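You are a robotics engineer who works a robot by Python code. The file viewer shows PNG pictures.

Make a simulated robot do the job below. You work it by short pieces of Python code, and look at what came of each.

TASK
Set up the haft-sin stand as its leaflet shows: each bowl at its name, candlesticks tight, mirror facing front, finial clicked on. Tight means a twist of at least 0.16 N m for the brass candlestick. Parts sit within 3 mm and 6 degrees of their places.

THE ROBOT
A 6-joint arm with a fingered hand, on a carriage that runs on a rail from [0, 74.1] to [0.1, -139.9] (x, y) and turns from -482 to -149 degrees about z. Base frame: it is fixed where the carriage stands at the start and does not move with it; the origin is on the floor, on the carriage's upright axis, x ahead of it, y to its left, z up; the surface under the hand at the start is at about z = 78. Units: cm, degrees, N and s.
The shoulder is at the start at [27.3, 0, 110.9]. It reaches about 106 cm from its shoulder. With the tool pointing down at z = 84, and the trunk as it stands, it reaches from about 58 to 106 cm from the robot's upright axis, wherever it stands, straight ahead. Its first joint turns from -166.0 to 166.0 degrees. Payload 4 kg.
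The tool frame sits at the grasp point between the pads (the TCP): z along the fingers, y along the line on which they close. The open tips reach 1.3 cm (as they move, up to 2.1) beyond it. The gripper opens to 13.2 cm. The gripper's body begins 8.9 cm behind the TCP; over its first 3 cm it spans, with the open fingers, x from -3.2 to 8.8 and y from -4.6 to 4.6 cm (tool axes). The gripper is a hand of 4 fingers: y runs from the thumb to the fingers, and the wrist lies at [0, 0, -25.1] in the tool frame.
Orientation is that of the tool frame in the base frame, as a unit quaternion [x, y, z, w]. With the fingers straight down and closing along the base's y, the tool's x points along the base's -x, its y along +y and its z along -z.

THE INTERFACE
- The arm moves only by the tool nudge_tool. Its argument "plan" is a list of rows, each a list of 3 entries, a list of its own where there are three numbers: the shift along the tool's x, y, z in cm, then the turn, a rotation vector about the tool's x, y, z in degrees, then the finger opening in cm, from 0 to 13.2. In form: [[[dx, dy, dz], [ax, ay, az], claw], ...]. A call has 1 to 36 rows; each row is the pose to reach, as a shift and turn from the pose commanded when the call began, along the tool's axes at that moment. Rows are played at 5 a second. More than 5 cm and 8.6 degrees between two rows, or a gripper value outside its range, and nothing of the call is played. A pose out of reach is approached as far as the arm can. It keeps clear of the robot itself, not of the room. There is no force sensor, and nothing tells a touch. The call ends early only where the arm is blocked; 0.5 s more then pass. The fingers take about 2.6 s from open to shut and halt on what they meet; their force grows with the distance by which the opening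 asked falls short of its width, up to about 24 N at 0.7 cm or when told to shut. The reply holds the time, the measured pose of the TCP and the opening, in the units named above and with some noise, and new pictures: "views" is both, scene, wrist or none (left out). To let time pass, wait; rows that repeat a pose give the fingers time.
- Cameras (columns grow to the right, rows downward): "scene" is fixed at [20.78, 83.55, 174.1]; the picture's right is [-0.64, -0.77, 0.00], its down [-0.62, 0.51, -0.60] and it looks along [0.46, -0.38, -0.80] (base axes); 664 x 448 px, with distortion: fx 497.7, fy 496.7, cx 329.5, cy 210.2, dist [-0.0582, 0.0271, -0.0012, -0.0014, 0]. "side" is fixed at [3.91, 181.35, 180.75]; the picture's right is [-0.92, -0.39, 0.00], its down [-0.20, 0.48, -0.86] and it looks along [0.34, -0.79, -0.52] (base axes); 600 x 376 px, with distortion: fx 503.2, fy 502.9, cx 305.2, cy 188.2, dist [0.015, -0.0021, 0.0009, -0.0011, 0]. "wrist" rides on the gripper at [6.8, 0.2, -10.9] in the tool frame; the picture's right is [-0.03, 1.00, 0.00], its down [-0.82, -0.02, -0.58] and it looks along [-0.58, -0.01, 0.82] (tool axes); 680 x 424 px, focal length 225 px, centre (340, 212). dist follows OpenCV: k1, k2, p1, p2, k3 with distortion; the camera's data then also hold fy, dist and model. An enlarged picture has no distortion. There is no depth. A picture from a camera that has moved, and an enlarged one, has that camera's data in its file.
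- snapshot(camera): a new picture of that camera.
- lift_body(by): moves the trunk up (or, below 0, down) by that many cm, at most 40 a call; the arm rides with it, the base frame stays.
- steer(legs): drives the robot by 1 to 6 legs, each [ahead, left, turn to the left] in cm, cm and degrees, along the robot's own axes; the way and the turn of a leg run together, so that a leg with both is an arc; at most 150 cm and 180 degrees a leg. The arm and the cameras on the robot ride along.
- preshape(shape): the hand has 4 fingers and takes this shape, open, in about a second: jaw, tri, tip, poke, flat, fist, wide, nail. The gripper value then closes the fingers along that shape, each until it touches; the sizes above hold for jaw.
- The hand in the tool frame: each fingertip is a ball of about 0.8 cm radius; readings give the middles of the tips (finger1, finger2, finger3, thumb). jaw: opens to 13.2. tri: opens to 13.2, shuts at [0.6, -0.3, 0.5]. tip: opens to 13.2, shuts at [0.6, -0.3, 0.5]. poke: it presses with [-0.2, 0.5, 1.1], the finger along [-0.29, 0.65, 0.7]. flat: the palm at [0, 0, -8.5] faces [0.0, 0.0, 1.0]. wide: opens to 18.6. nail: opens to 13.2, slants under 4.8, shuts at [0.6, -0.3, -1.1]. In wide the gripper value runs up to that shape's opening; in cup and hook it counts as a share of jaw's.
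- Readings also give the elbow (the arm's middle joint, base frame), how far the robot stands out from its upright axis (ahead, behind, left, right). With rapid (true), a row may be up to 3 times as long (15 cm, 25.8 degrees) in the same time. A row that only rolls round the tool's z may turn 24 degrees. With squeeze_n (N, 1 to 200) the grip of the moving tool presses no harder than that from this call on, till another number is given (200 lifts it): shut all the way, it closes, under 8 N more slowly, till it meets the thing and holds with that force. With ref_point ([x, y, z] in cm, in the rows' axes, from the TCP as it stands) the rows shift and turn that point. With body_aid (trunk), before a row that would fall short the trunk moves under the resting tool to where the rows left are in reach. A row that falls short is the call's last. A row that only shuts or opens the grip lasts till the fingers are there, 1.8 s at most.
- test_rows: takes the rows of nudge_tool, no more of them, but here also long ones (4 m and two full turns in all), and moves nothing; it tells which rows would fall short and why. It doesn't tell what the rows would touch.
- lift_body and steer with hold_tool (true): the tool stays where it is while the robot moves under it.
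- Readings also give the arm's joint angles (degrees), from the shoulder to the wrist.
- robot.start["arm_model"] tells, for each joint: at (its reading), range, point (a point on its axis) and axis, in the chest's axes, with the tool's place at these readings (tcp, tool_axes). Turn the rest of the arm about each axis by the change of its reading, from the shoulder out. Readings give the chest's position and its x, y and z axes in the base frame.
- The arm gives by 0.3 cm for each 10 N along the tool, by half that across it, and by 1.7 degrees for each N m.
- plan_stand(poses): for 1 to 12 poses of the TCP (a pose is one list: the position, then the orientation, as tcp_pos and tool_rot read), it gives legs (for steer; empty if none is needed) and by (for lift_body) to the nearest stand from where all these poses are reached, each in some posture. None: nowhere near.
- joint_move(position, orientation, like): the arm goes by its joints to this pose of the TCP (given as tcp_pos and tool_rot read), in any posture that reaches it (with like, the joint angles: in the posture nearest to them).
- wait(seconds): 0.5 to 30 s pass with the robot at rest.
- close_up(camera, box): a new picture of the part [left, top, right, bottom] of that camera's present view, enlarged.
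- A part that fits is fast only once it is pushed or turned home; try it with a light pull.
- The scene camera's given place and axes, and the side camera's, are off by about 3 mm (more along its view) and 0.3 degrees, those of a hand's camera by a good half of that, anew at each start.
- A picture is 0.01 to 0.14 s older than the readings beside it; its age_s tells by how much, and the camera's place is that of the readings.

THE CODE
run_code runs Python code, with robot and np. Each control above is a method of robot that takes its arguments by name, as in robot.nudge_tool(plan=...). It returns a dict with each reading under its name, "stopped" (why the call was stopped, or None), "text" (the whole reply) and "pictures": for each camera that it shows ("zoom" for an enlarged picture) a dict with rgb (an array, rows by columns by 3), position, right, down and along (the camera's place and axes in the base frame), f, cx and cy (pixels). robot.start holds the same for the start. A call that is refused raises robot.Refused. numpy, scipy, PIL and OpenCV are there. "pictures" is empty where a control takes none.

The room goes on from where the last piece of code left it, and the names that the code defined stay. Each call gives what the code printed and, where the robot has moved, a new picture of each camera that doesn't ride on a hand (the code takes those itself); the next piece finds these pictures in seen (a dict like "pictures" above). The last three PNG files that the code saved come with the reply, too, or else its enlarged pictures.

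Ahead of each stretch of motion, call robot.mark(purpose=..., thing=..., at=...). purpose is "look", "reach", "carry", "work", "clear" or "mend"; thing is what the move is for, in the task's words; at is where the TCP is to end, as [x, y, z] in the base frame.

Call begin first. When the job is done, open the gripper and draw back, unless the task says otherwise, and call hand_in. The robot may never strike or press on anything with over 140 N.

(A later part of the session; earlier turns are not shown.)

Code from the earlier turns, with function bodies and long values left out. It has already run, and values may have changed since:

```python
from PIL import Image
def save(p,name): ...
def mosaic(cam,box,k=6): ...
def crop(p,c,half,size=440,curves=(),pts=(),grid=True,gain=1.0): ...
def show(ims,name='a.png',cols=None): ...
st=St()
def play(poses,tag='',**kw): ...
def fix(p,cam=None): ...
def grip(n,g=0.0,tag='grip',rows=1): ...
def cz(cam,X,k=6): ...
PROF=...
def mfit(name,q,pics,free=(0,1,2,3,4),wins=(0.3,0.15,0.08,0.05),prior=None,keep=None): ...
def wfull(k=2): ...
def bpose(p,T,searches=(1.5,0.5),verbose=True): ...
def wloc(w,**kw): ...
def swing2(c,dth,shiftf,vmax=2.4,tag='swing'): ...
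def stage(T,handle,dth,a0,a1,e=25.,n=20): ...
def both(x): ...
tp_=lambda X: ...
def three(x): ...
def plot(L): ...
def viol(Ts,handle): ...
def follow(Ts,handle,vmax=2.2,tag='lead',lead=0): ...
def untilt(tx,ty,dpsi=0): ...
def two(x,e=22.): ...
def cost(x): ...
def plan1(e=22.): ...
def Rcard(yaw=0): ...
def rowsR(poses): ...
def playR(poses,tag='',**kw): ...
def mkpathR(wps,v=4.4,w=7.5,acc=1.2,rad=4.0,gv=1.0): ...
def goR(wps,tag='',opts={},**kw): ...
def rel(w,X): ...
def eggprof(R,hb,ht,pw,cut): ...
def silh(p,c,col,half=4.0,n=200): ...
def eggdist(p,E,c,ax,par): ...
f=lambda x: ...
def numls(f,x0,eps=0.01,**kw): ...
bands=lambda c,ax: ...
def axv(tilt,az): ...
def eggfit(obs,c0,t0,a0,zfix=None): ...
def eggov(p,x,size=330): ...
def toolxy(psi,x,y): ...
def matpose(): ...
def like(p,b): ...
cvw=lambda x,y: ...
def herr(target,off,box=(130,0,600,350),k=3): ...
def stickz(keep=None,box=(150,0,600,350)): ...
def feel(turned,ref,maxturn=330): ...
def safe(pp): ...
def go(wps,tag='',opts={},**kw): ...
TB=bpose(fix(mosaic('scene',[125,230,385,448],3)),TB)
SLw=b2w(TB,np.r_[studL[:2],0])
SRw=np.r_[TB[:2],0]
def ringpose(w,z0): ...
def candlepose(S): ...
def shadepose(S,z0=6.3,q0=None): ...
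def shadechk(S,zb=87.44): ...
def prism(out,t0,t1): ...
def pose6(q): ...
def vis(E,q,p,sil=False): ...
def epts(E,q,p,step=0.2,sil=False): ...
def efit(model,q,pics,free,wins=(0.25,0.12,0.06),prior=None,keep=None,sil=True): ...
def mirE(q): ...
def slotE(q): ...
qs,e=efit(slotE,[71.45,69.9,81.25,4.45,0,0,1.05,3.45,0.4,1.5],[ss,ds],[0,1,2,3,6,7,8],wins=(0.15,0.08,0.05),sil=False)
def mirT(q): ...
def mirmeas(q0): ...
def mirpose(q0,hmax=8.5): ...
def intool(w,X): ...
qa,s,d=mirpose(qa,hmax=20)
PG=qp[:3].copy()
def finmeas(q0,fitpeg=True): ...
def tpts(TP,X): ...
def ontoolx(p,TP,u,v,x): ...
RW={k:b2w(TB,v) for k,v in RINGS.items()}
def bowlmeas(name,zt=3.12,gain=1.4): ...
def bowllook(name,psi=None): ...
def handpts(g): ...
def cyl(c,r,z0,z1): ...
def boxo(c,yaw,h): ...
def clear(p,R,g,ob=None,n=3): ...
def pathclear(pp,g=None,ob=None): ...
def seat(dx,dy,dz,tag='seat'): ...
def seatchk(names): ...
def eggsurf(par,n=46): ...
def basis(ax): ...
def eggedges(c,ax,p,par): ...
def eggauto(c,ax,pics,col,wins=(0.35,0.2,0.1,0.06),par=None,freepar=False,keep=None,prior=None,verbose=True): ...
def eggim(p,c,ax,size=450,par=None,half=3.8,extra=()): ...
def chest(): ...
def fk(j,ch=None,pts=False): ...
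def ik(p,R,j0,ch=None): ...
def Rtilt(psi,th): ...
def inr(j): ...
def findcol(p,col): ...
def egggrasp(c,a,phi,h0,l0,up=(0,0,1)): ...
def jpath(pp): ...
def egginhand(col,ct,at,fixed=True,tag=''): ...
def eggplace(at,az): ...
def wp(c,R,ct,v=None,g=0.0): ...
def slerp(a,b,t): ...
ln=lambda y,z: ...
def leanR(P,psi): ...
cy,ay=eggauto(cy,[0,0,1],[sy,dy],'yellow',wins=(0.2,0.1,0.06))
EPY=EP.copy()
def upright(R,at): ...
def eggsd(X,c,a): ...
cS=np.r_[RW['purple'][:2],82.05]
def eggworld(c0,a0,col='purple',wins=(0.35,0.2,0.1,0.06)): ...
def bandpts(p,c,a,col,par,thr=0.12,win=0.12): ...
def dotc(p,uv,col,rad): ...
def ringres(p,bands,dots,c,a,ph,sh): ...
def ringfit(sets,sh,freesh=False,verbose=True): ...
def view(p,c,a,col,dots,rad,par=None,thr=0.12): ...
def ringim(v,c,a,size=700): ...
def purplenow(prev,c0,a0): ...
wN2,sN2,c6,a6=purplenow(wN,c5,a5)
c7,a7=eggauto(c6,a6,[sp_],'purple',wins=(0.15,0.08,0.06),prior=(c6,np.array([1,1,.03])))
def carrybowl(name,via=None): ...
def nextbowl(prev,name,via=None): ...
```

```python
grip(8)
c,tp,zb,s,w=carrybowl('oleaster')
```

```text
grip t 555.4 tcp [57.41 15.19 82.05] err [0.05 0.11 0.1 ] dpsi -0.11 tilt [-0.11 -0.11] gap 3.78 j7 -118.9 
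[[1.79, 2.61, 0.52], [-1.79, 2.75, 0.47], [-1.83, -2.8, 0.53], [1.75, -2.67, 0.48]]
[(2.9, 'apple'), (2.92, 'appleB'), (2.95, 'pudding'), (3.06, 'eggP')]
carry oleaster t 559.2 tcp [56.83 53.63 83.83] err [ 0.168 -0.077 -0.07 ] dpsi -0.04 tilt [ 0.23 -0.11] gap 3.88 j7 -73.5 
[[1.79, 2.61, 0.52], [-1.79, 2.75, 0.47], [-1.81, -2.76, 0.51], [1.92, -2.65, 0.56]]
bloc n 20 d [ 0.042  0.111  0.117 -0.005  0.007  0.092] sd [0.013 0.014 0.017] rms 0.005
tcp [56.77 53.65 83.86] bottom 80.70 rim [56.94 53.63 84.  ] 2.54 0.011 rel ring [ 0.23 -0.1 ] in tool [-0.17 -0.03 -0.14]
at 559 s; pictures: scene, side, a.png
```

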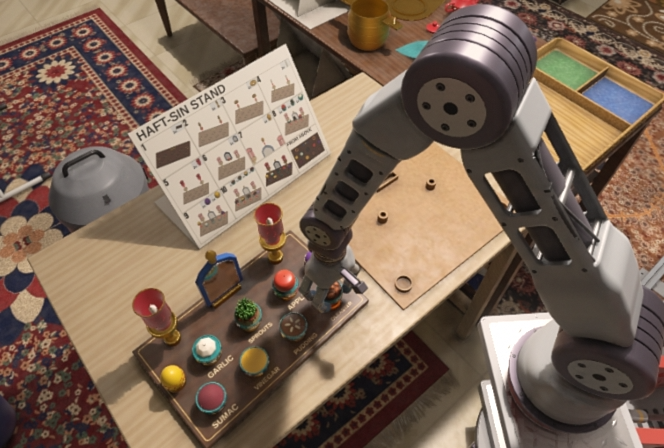

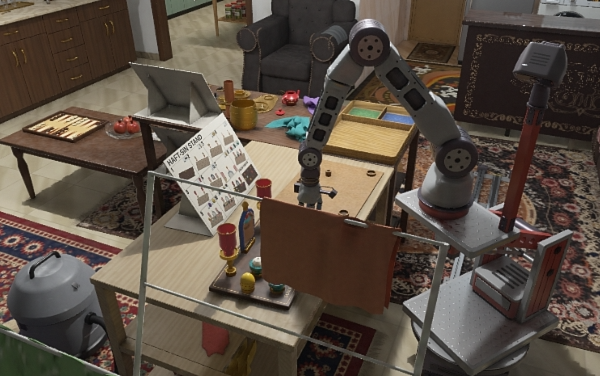

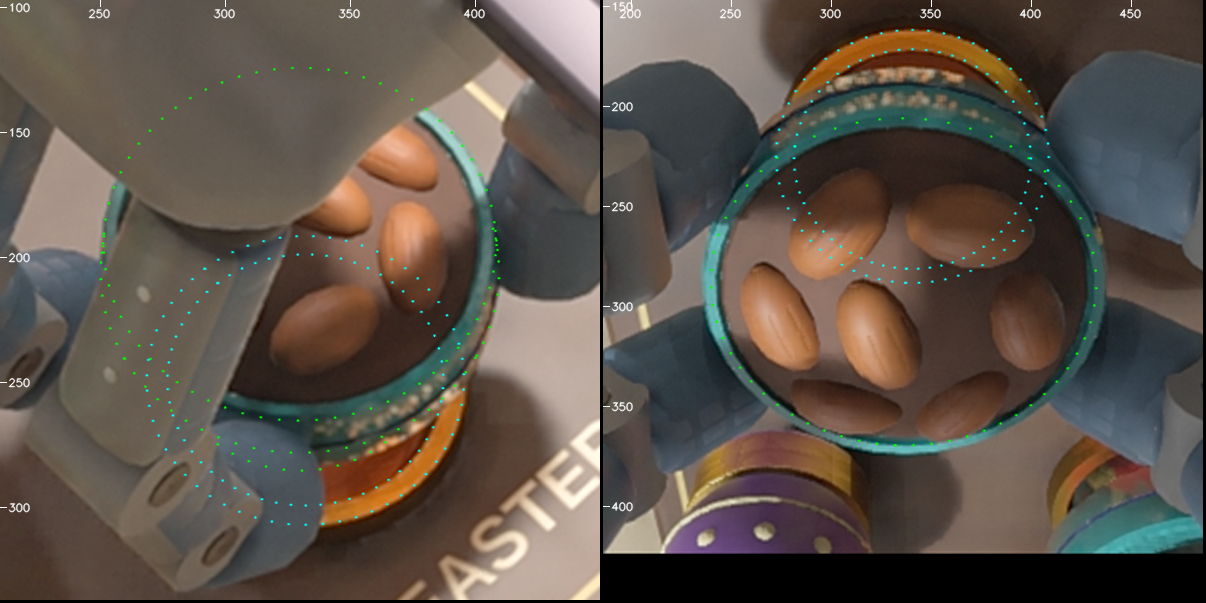

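```python
p=st.p+[-0.2,0.08,0]
play([(p-[0,0,dz],st.psi,0) for dz in(0.03,0.15,0.4,0.7,0.92,1.03)],'seat')
c,tp,zb,s,w=bowlmeas('oleaster',3.16)
```

```text
seat t 560.8 tcp [56.66 53.87 82.92] err [0.198 0.083 0.05 ] dpsi -0.04 tilt [ 0.23 -0.11] gap 3.88 j7 -73.2 
bloc n 17 d [ 0.159 -0.075 -0.012 -0.03   0.003  0.004] sd [0.013 0.014 0.019] rms 0.003
tcp [56.49 53.77 82.9 ] bottom 79.74 rim [56.67 53.76 83.04] 2.55 0.01 rel ring [-0.04  0.02] in tool [-0.18 -0.03 -0.14]
at 561 s; pictures: scene, side, a.png
```

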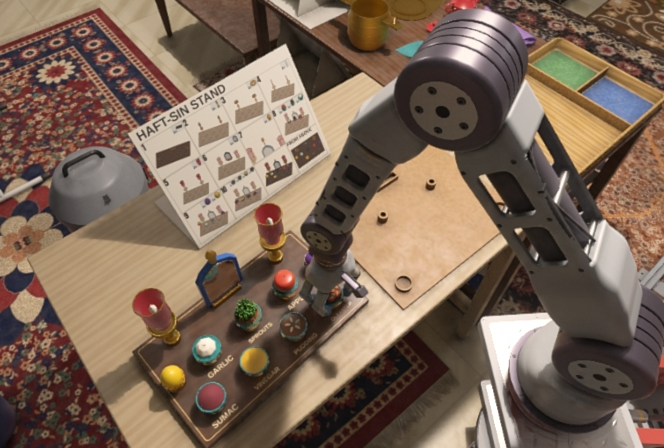

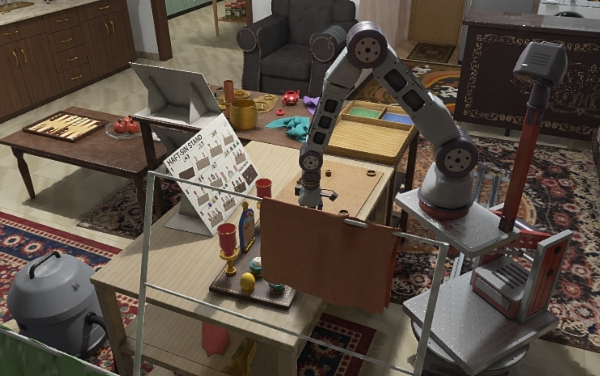

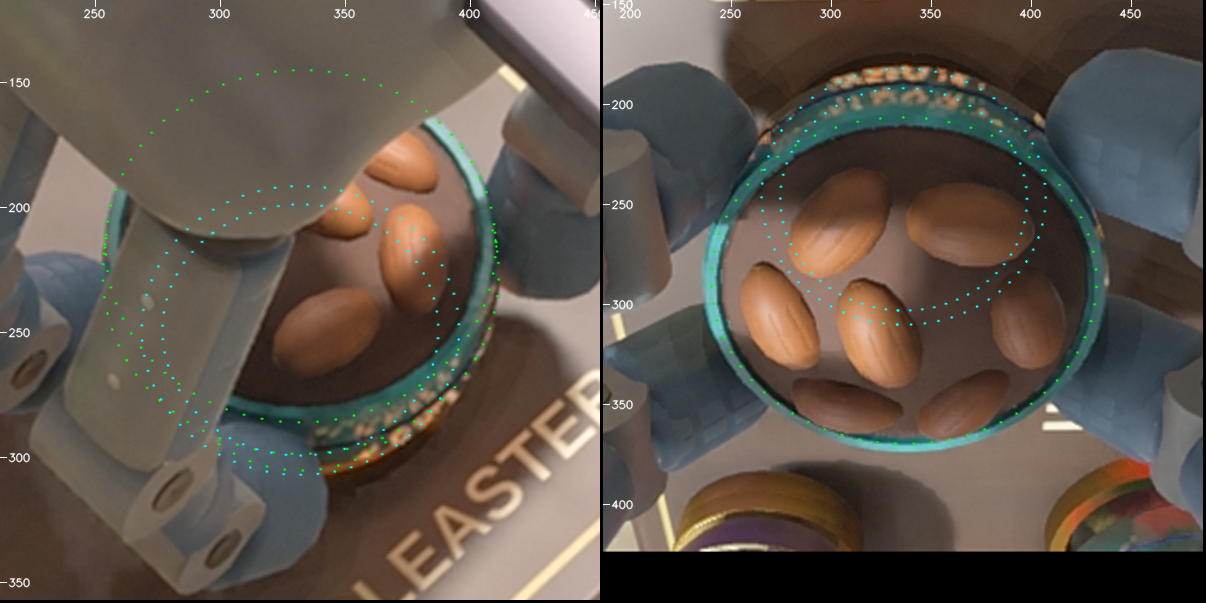

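```python
robot.mark(purpose='clear',thing='oleaster bowl',at=[55,30,103])
play([(st.p,st.psi,5.9)],'open')
p=st.p.copy()
go([(p[0],p[1],93,None,6.2,2.6),(55,30,103,0,9.0)],'draw back',rad=[4])
SF=fix(mosaic('scene',[125,195,385,448],6))
Tn=bpose(fix(mosaic('scene',[125,230,385,448],3)),TB); print(TB)
Image.fromarray(SF['rgb']).resize((1250,int(1250*SF['rgb'].shape[0]/SF['rgb'].shape[1])),Image.LANCZOS).save('a.png')
show(seatchk(['garlic','sprouts','apple','sumac','vinegar','pudding','oleaster']),'b.png',cols=4)
sl=mosaic('scene',[225,115,335,215],6); Image.fromarray(sl['rgb']).resize((1320,1200),Image.LANCZOS).save('c.png')
```

```text
open t 562.2 tcp [56.7  53.84 82.86] err [ 0.238  0.053 -0.01 ] dpsi -0.04 tilt [ 0.23 -0.11] gap 5.85 j7 -73.2 
draw back t 565.1 tcp [ 54.88  30.03 102.92] err [-0.12  0.03 -0.08] dpsi 0.23 tilt [0.11 0.11] gap 8.84 j7 -102.5 
board [72.14 56.44  3.41] n 58 med 0.006
[72.138 56.44   3.406]
garlic rim rel ring [-0.11  0.03] 2.55 0.015
sprouts rim rel ring [-0.1  -0.04] 2.55 0.009
apple rim rel ring [-0.05  0.08] 2.55 0.014
sumac rim rel ring [-0.05 -0.08] 2.55 0.005
vinegar rim rel ring [-0.14 -0.03] 2.47 0.005
pudding rim rel ring [-0.04  0.01] 2.57 0.005
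oleaster rim rel ring [-0.1   0.04] 2.56 0.01
at 565 s; pictures: scene, side, a.png, b.png, c.png
```

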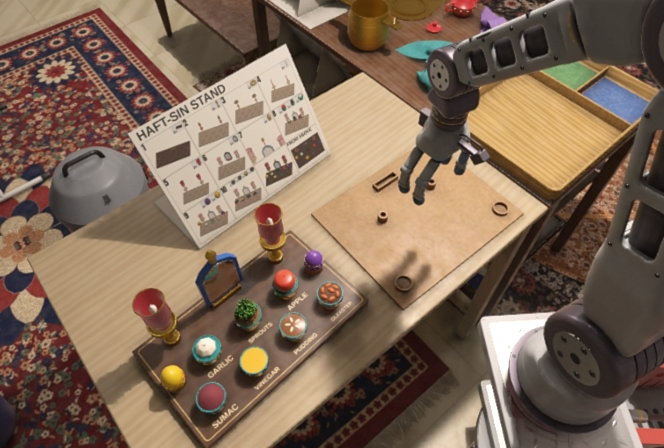

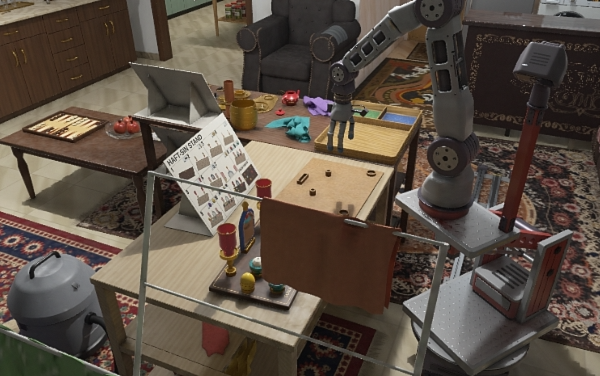

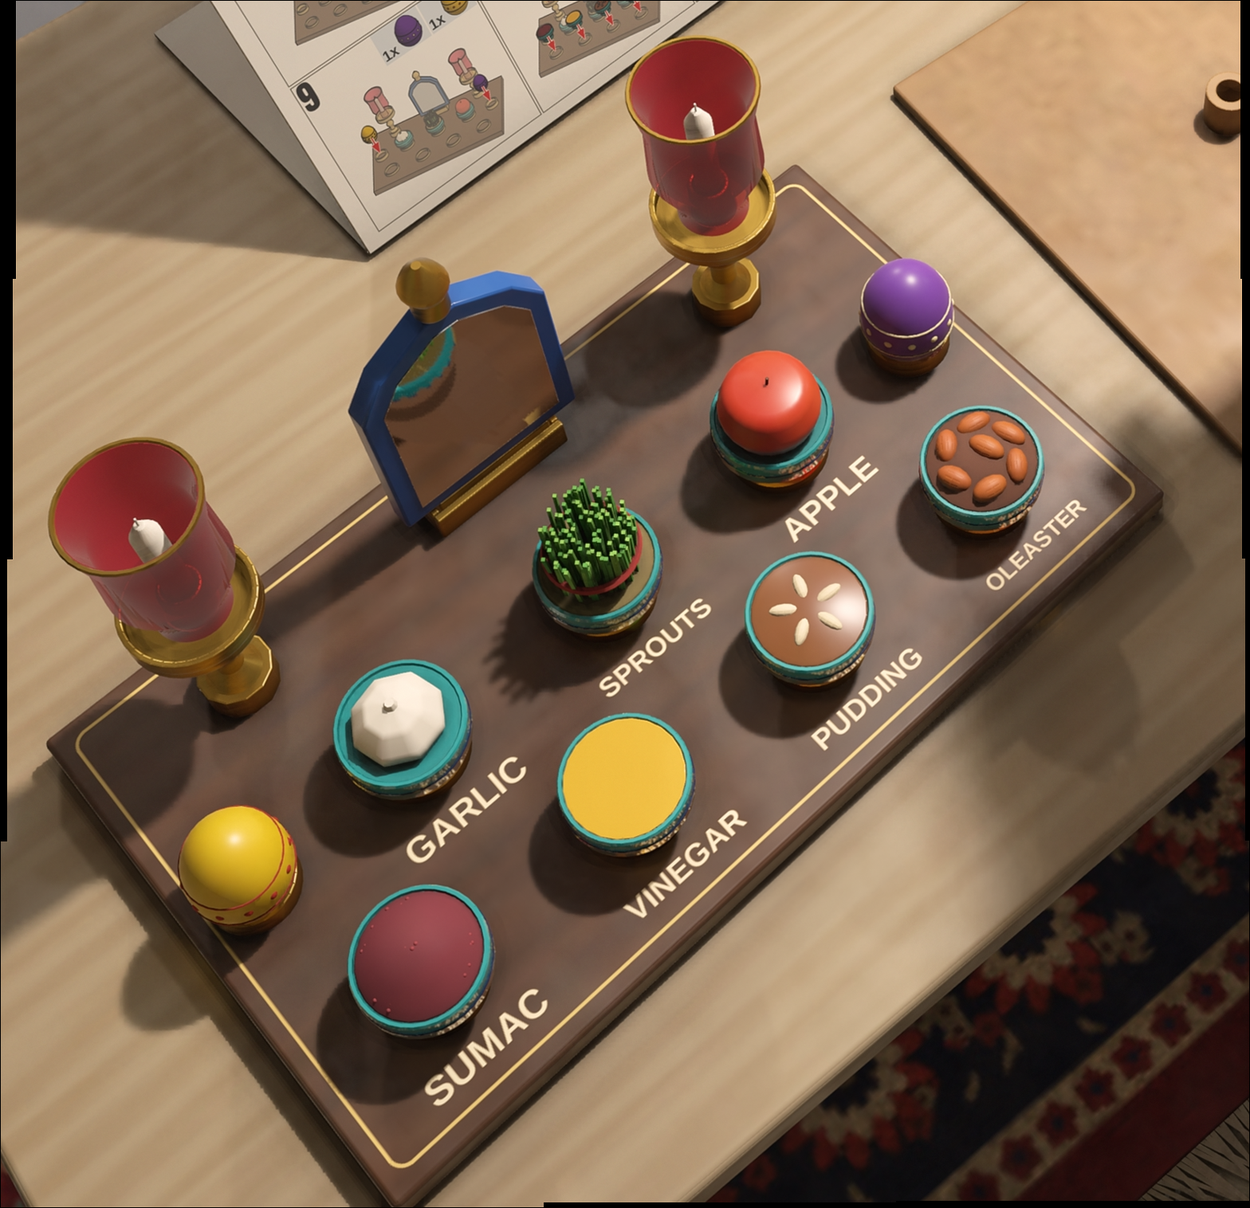

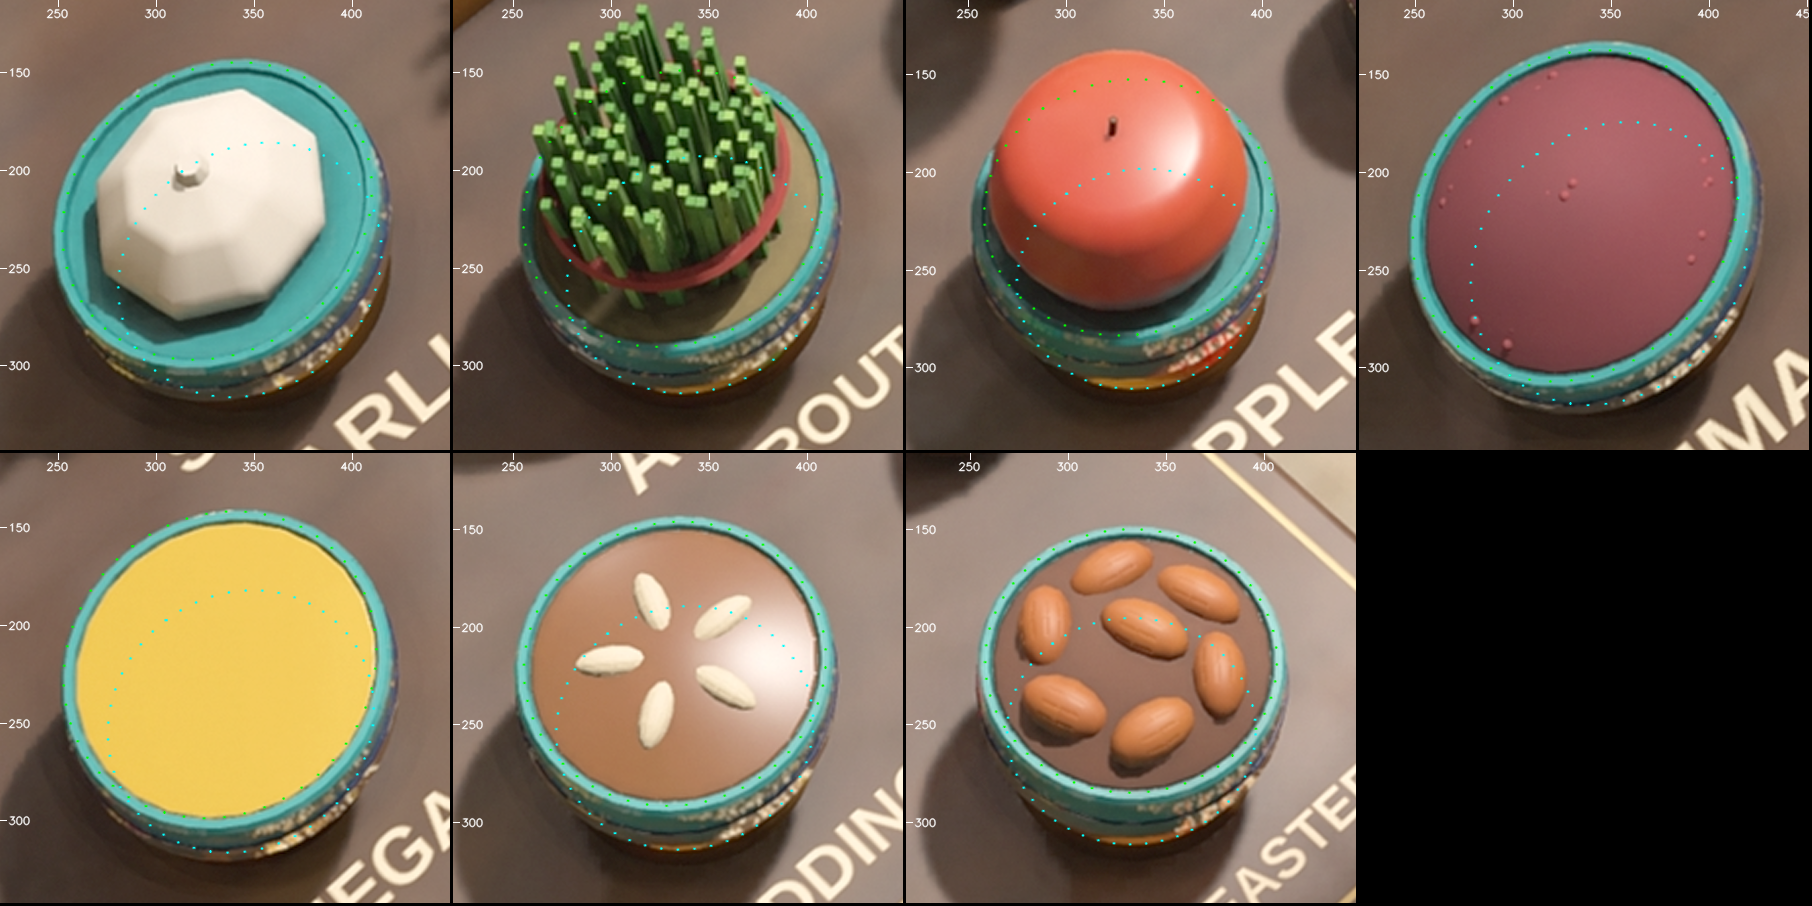

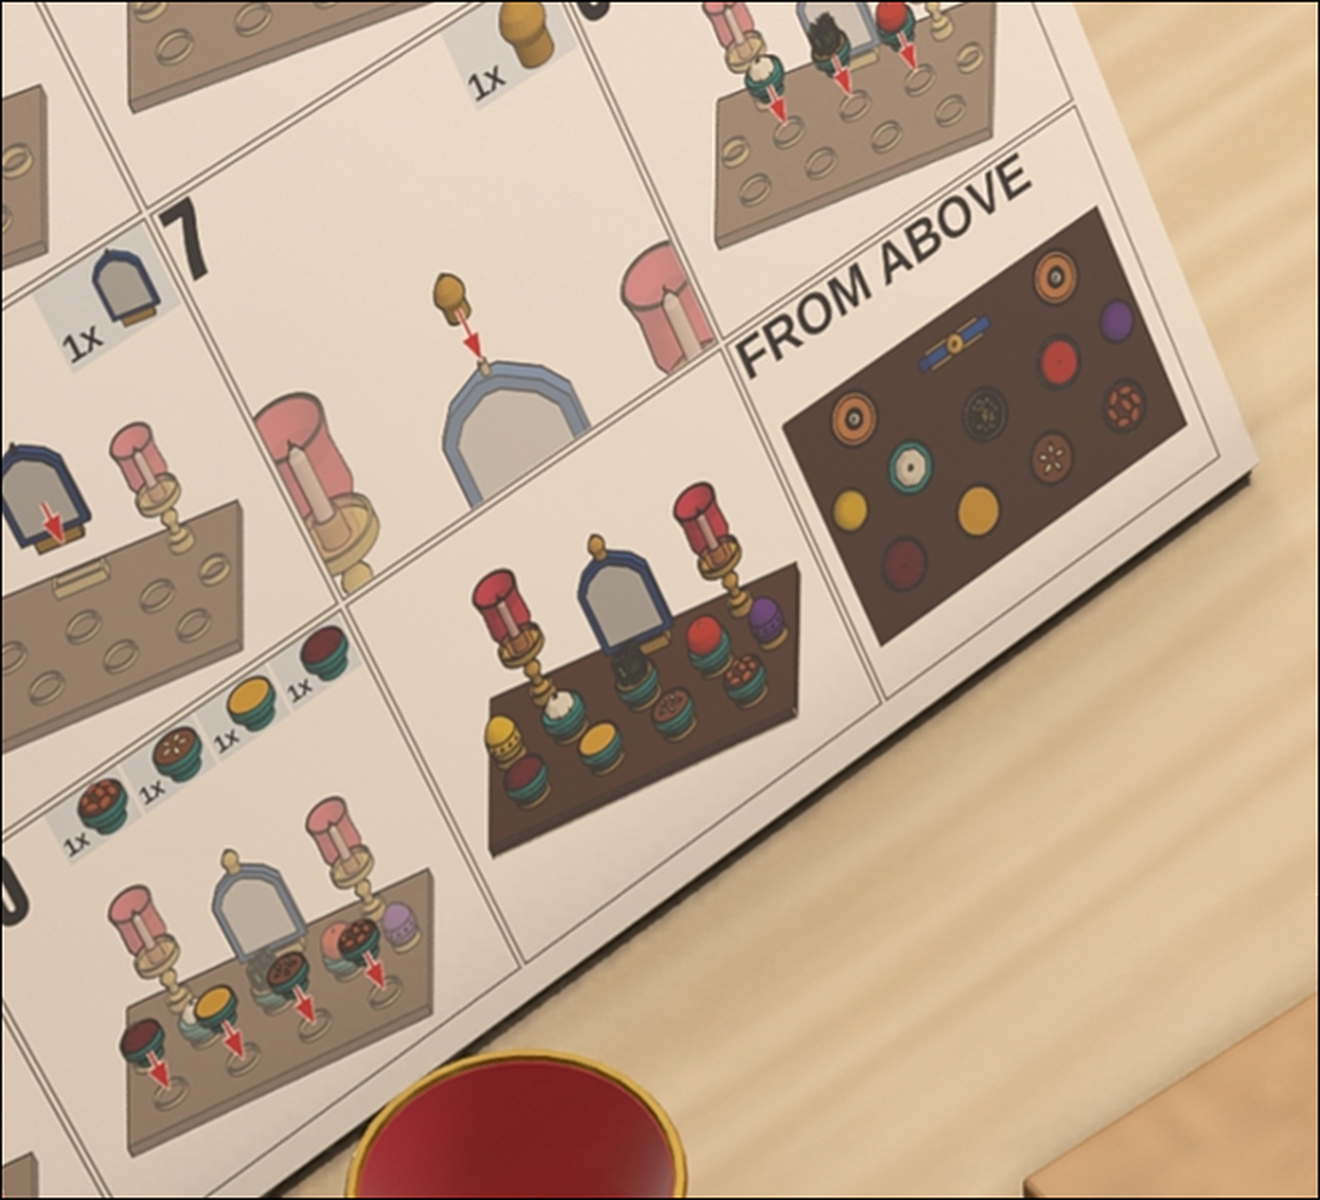

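```python
sy=cz('scene',cy); dy=cz('side',cy); cy2,ay2=eggauto(cy,ay,[sy,dy],'yellow',wins=(0.2,0.1,0.06),par=EPY); print((cy2-RW['yellow'])[:2].round(2))
sp_=cz('scene',cS); wp_=fix(mosaic('wrist',[480,130,680,330],4))
c8,a8=eggauto(c7,a7,[sp_],'purple',wins=(0.15,0.08,0.06),prior=(c6,np.array([1,1,.03]))); print((c8-RW['purple'])[:2].round(2))
qa,s,d=mirpose(qa,hmax=20); print('slot',qs[:4].round(2))
sf=cz('scene',PG+[0,0,1.5]); df=cz('side',PG+[0,0,1.5]); qf2,e=mfit('fin',np.r_[PG[:2],94.25,0,0],[sf,df],wins=(0.2,0.1,0.06)); print('finial',qf2.round(2))
ims=[eggim(sy,cy2,ay2,380,par=EPY),eggim(dy,cy2,ay2,380,par=EPY),eggim(sp_,c8,a8,380),crop(df,qf2[:3]+[0,0,1.2],50,380)]
for S in(SLw,SRw):
    q=np.r_[S[:2],87.6,0,0]; s=cz('scene',q[:3]+[0,0,3]); d=cz('side',q[:3]+[0,0,2]); qq,e=mfit('shade',q,[s,d]); print('shade',(qq-np.r_[S[:2],0,0,0]).round(2))
    ims+=[crop(s,q[:3]+[0,0,2],200,380,gain=1.3),crop(d,q[:3]+[0,0,1],170,380,gain=1.3)]
show(ims,'a.png',cols=4)
save(wfull(2),'b.png'); print(list(PROF))
```

```text
yellow c [62.13 87.23 82.02] tilt 2.4 az -177.7 res 0.017 0.038 
[ 0.03 -0.03]
purple c [64.89 51.36 82.05] tilt 1.9 az -32.0 res 0.008 0.017 
[ 0.02 -0.02]
mirror [71.47 69.93 81.56  4.39  0.22  0.29] 0.005221052882850507
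slot [71.47 69.93 81.29  4.48]
finial [71.52 69.9  94.21  0.23 -0.19]
shade [-0.06 -0.01 87.68  0.55  0.46]
shade [-0.04  0.01 87.7  -0.08 -0.07]
['stick', 'stud', 'shade', 'egg', 'ring', 'candle', 'fin', 'peg', 'bowl']
at 565 s; pictures: a.png, b.png
```

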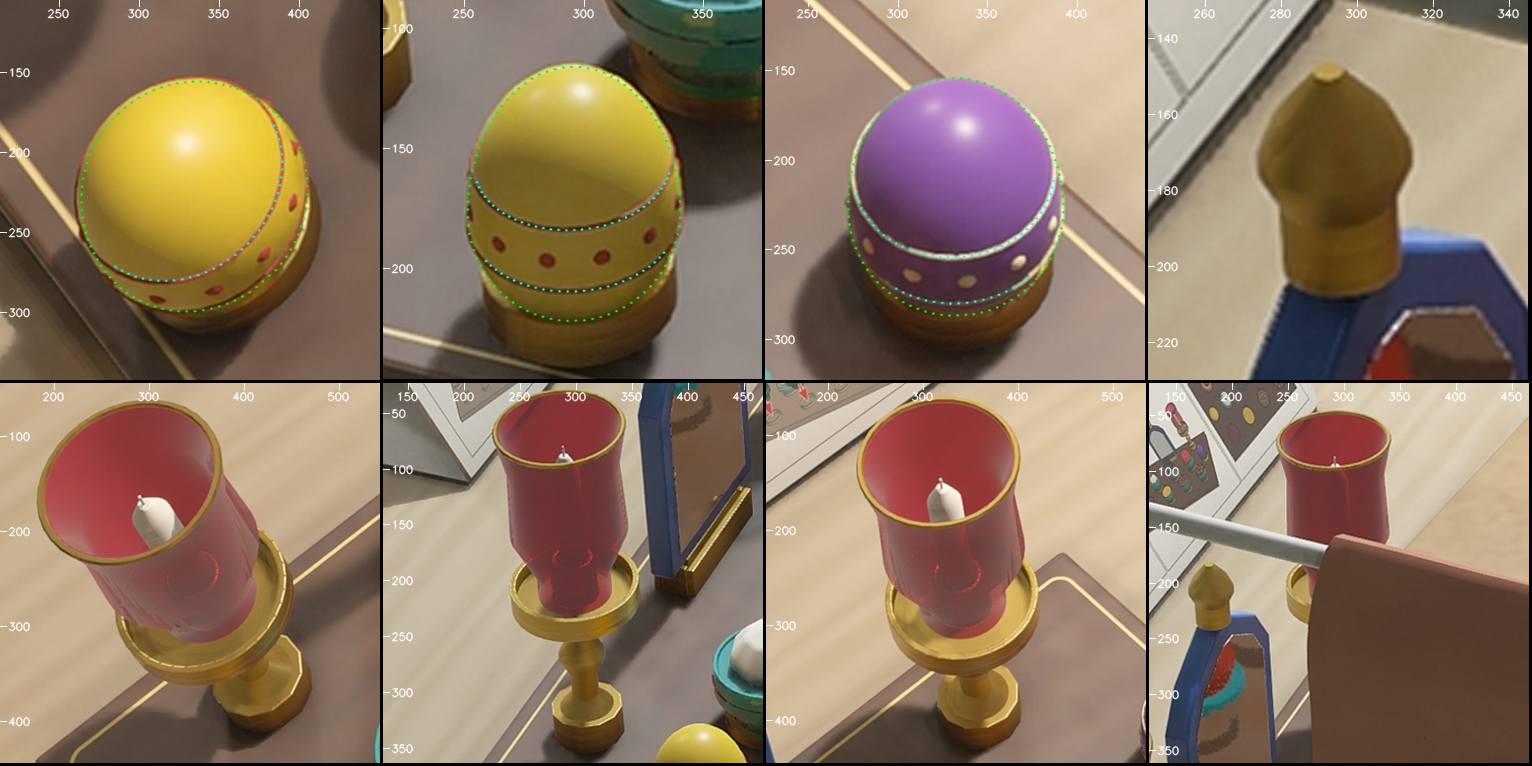

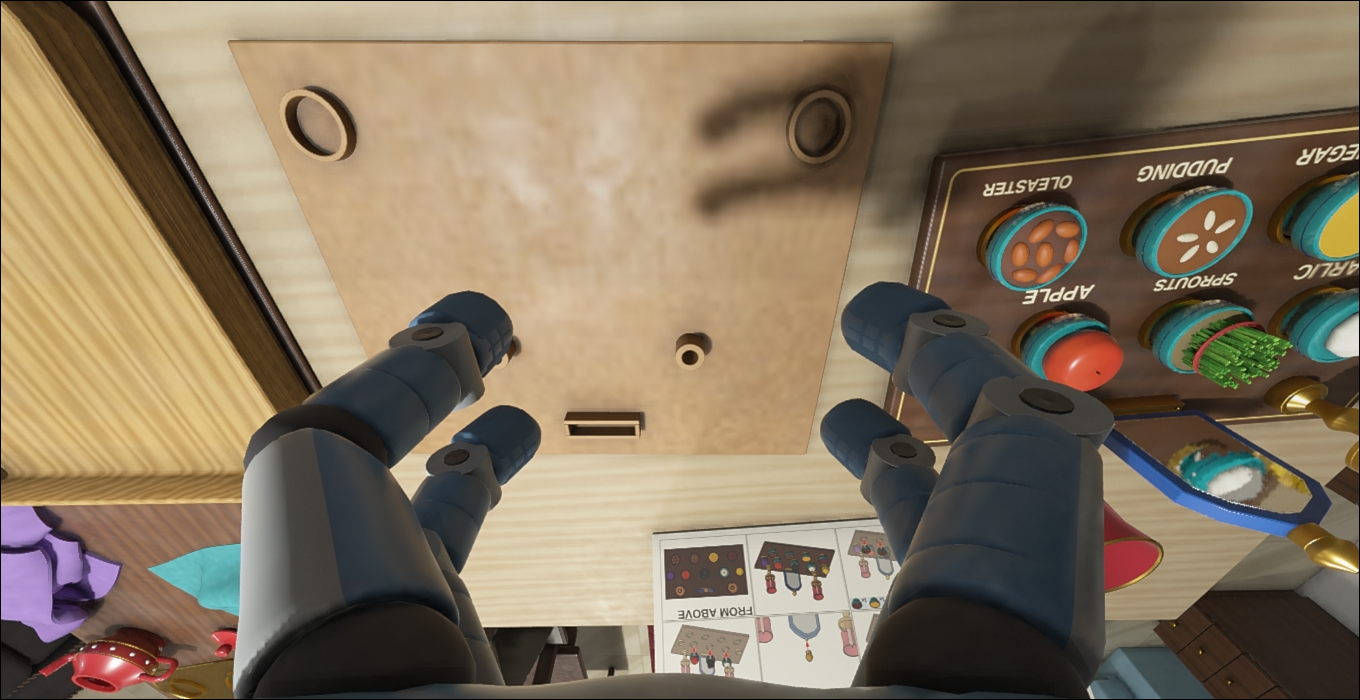

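Request:
hand_in()

```text
Handed in.
```

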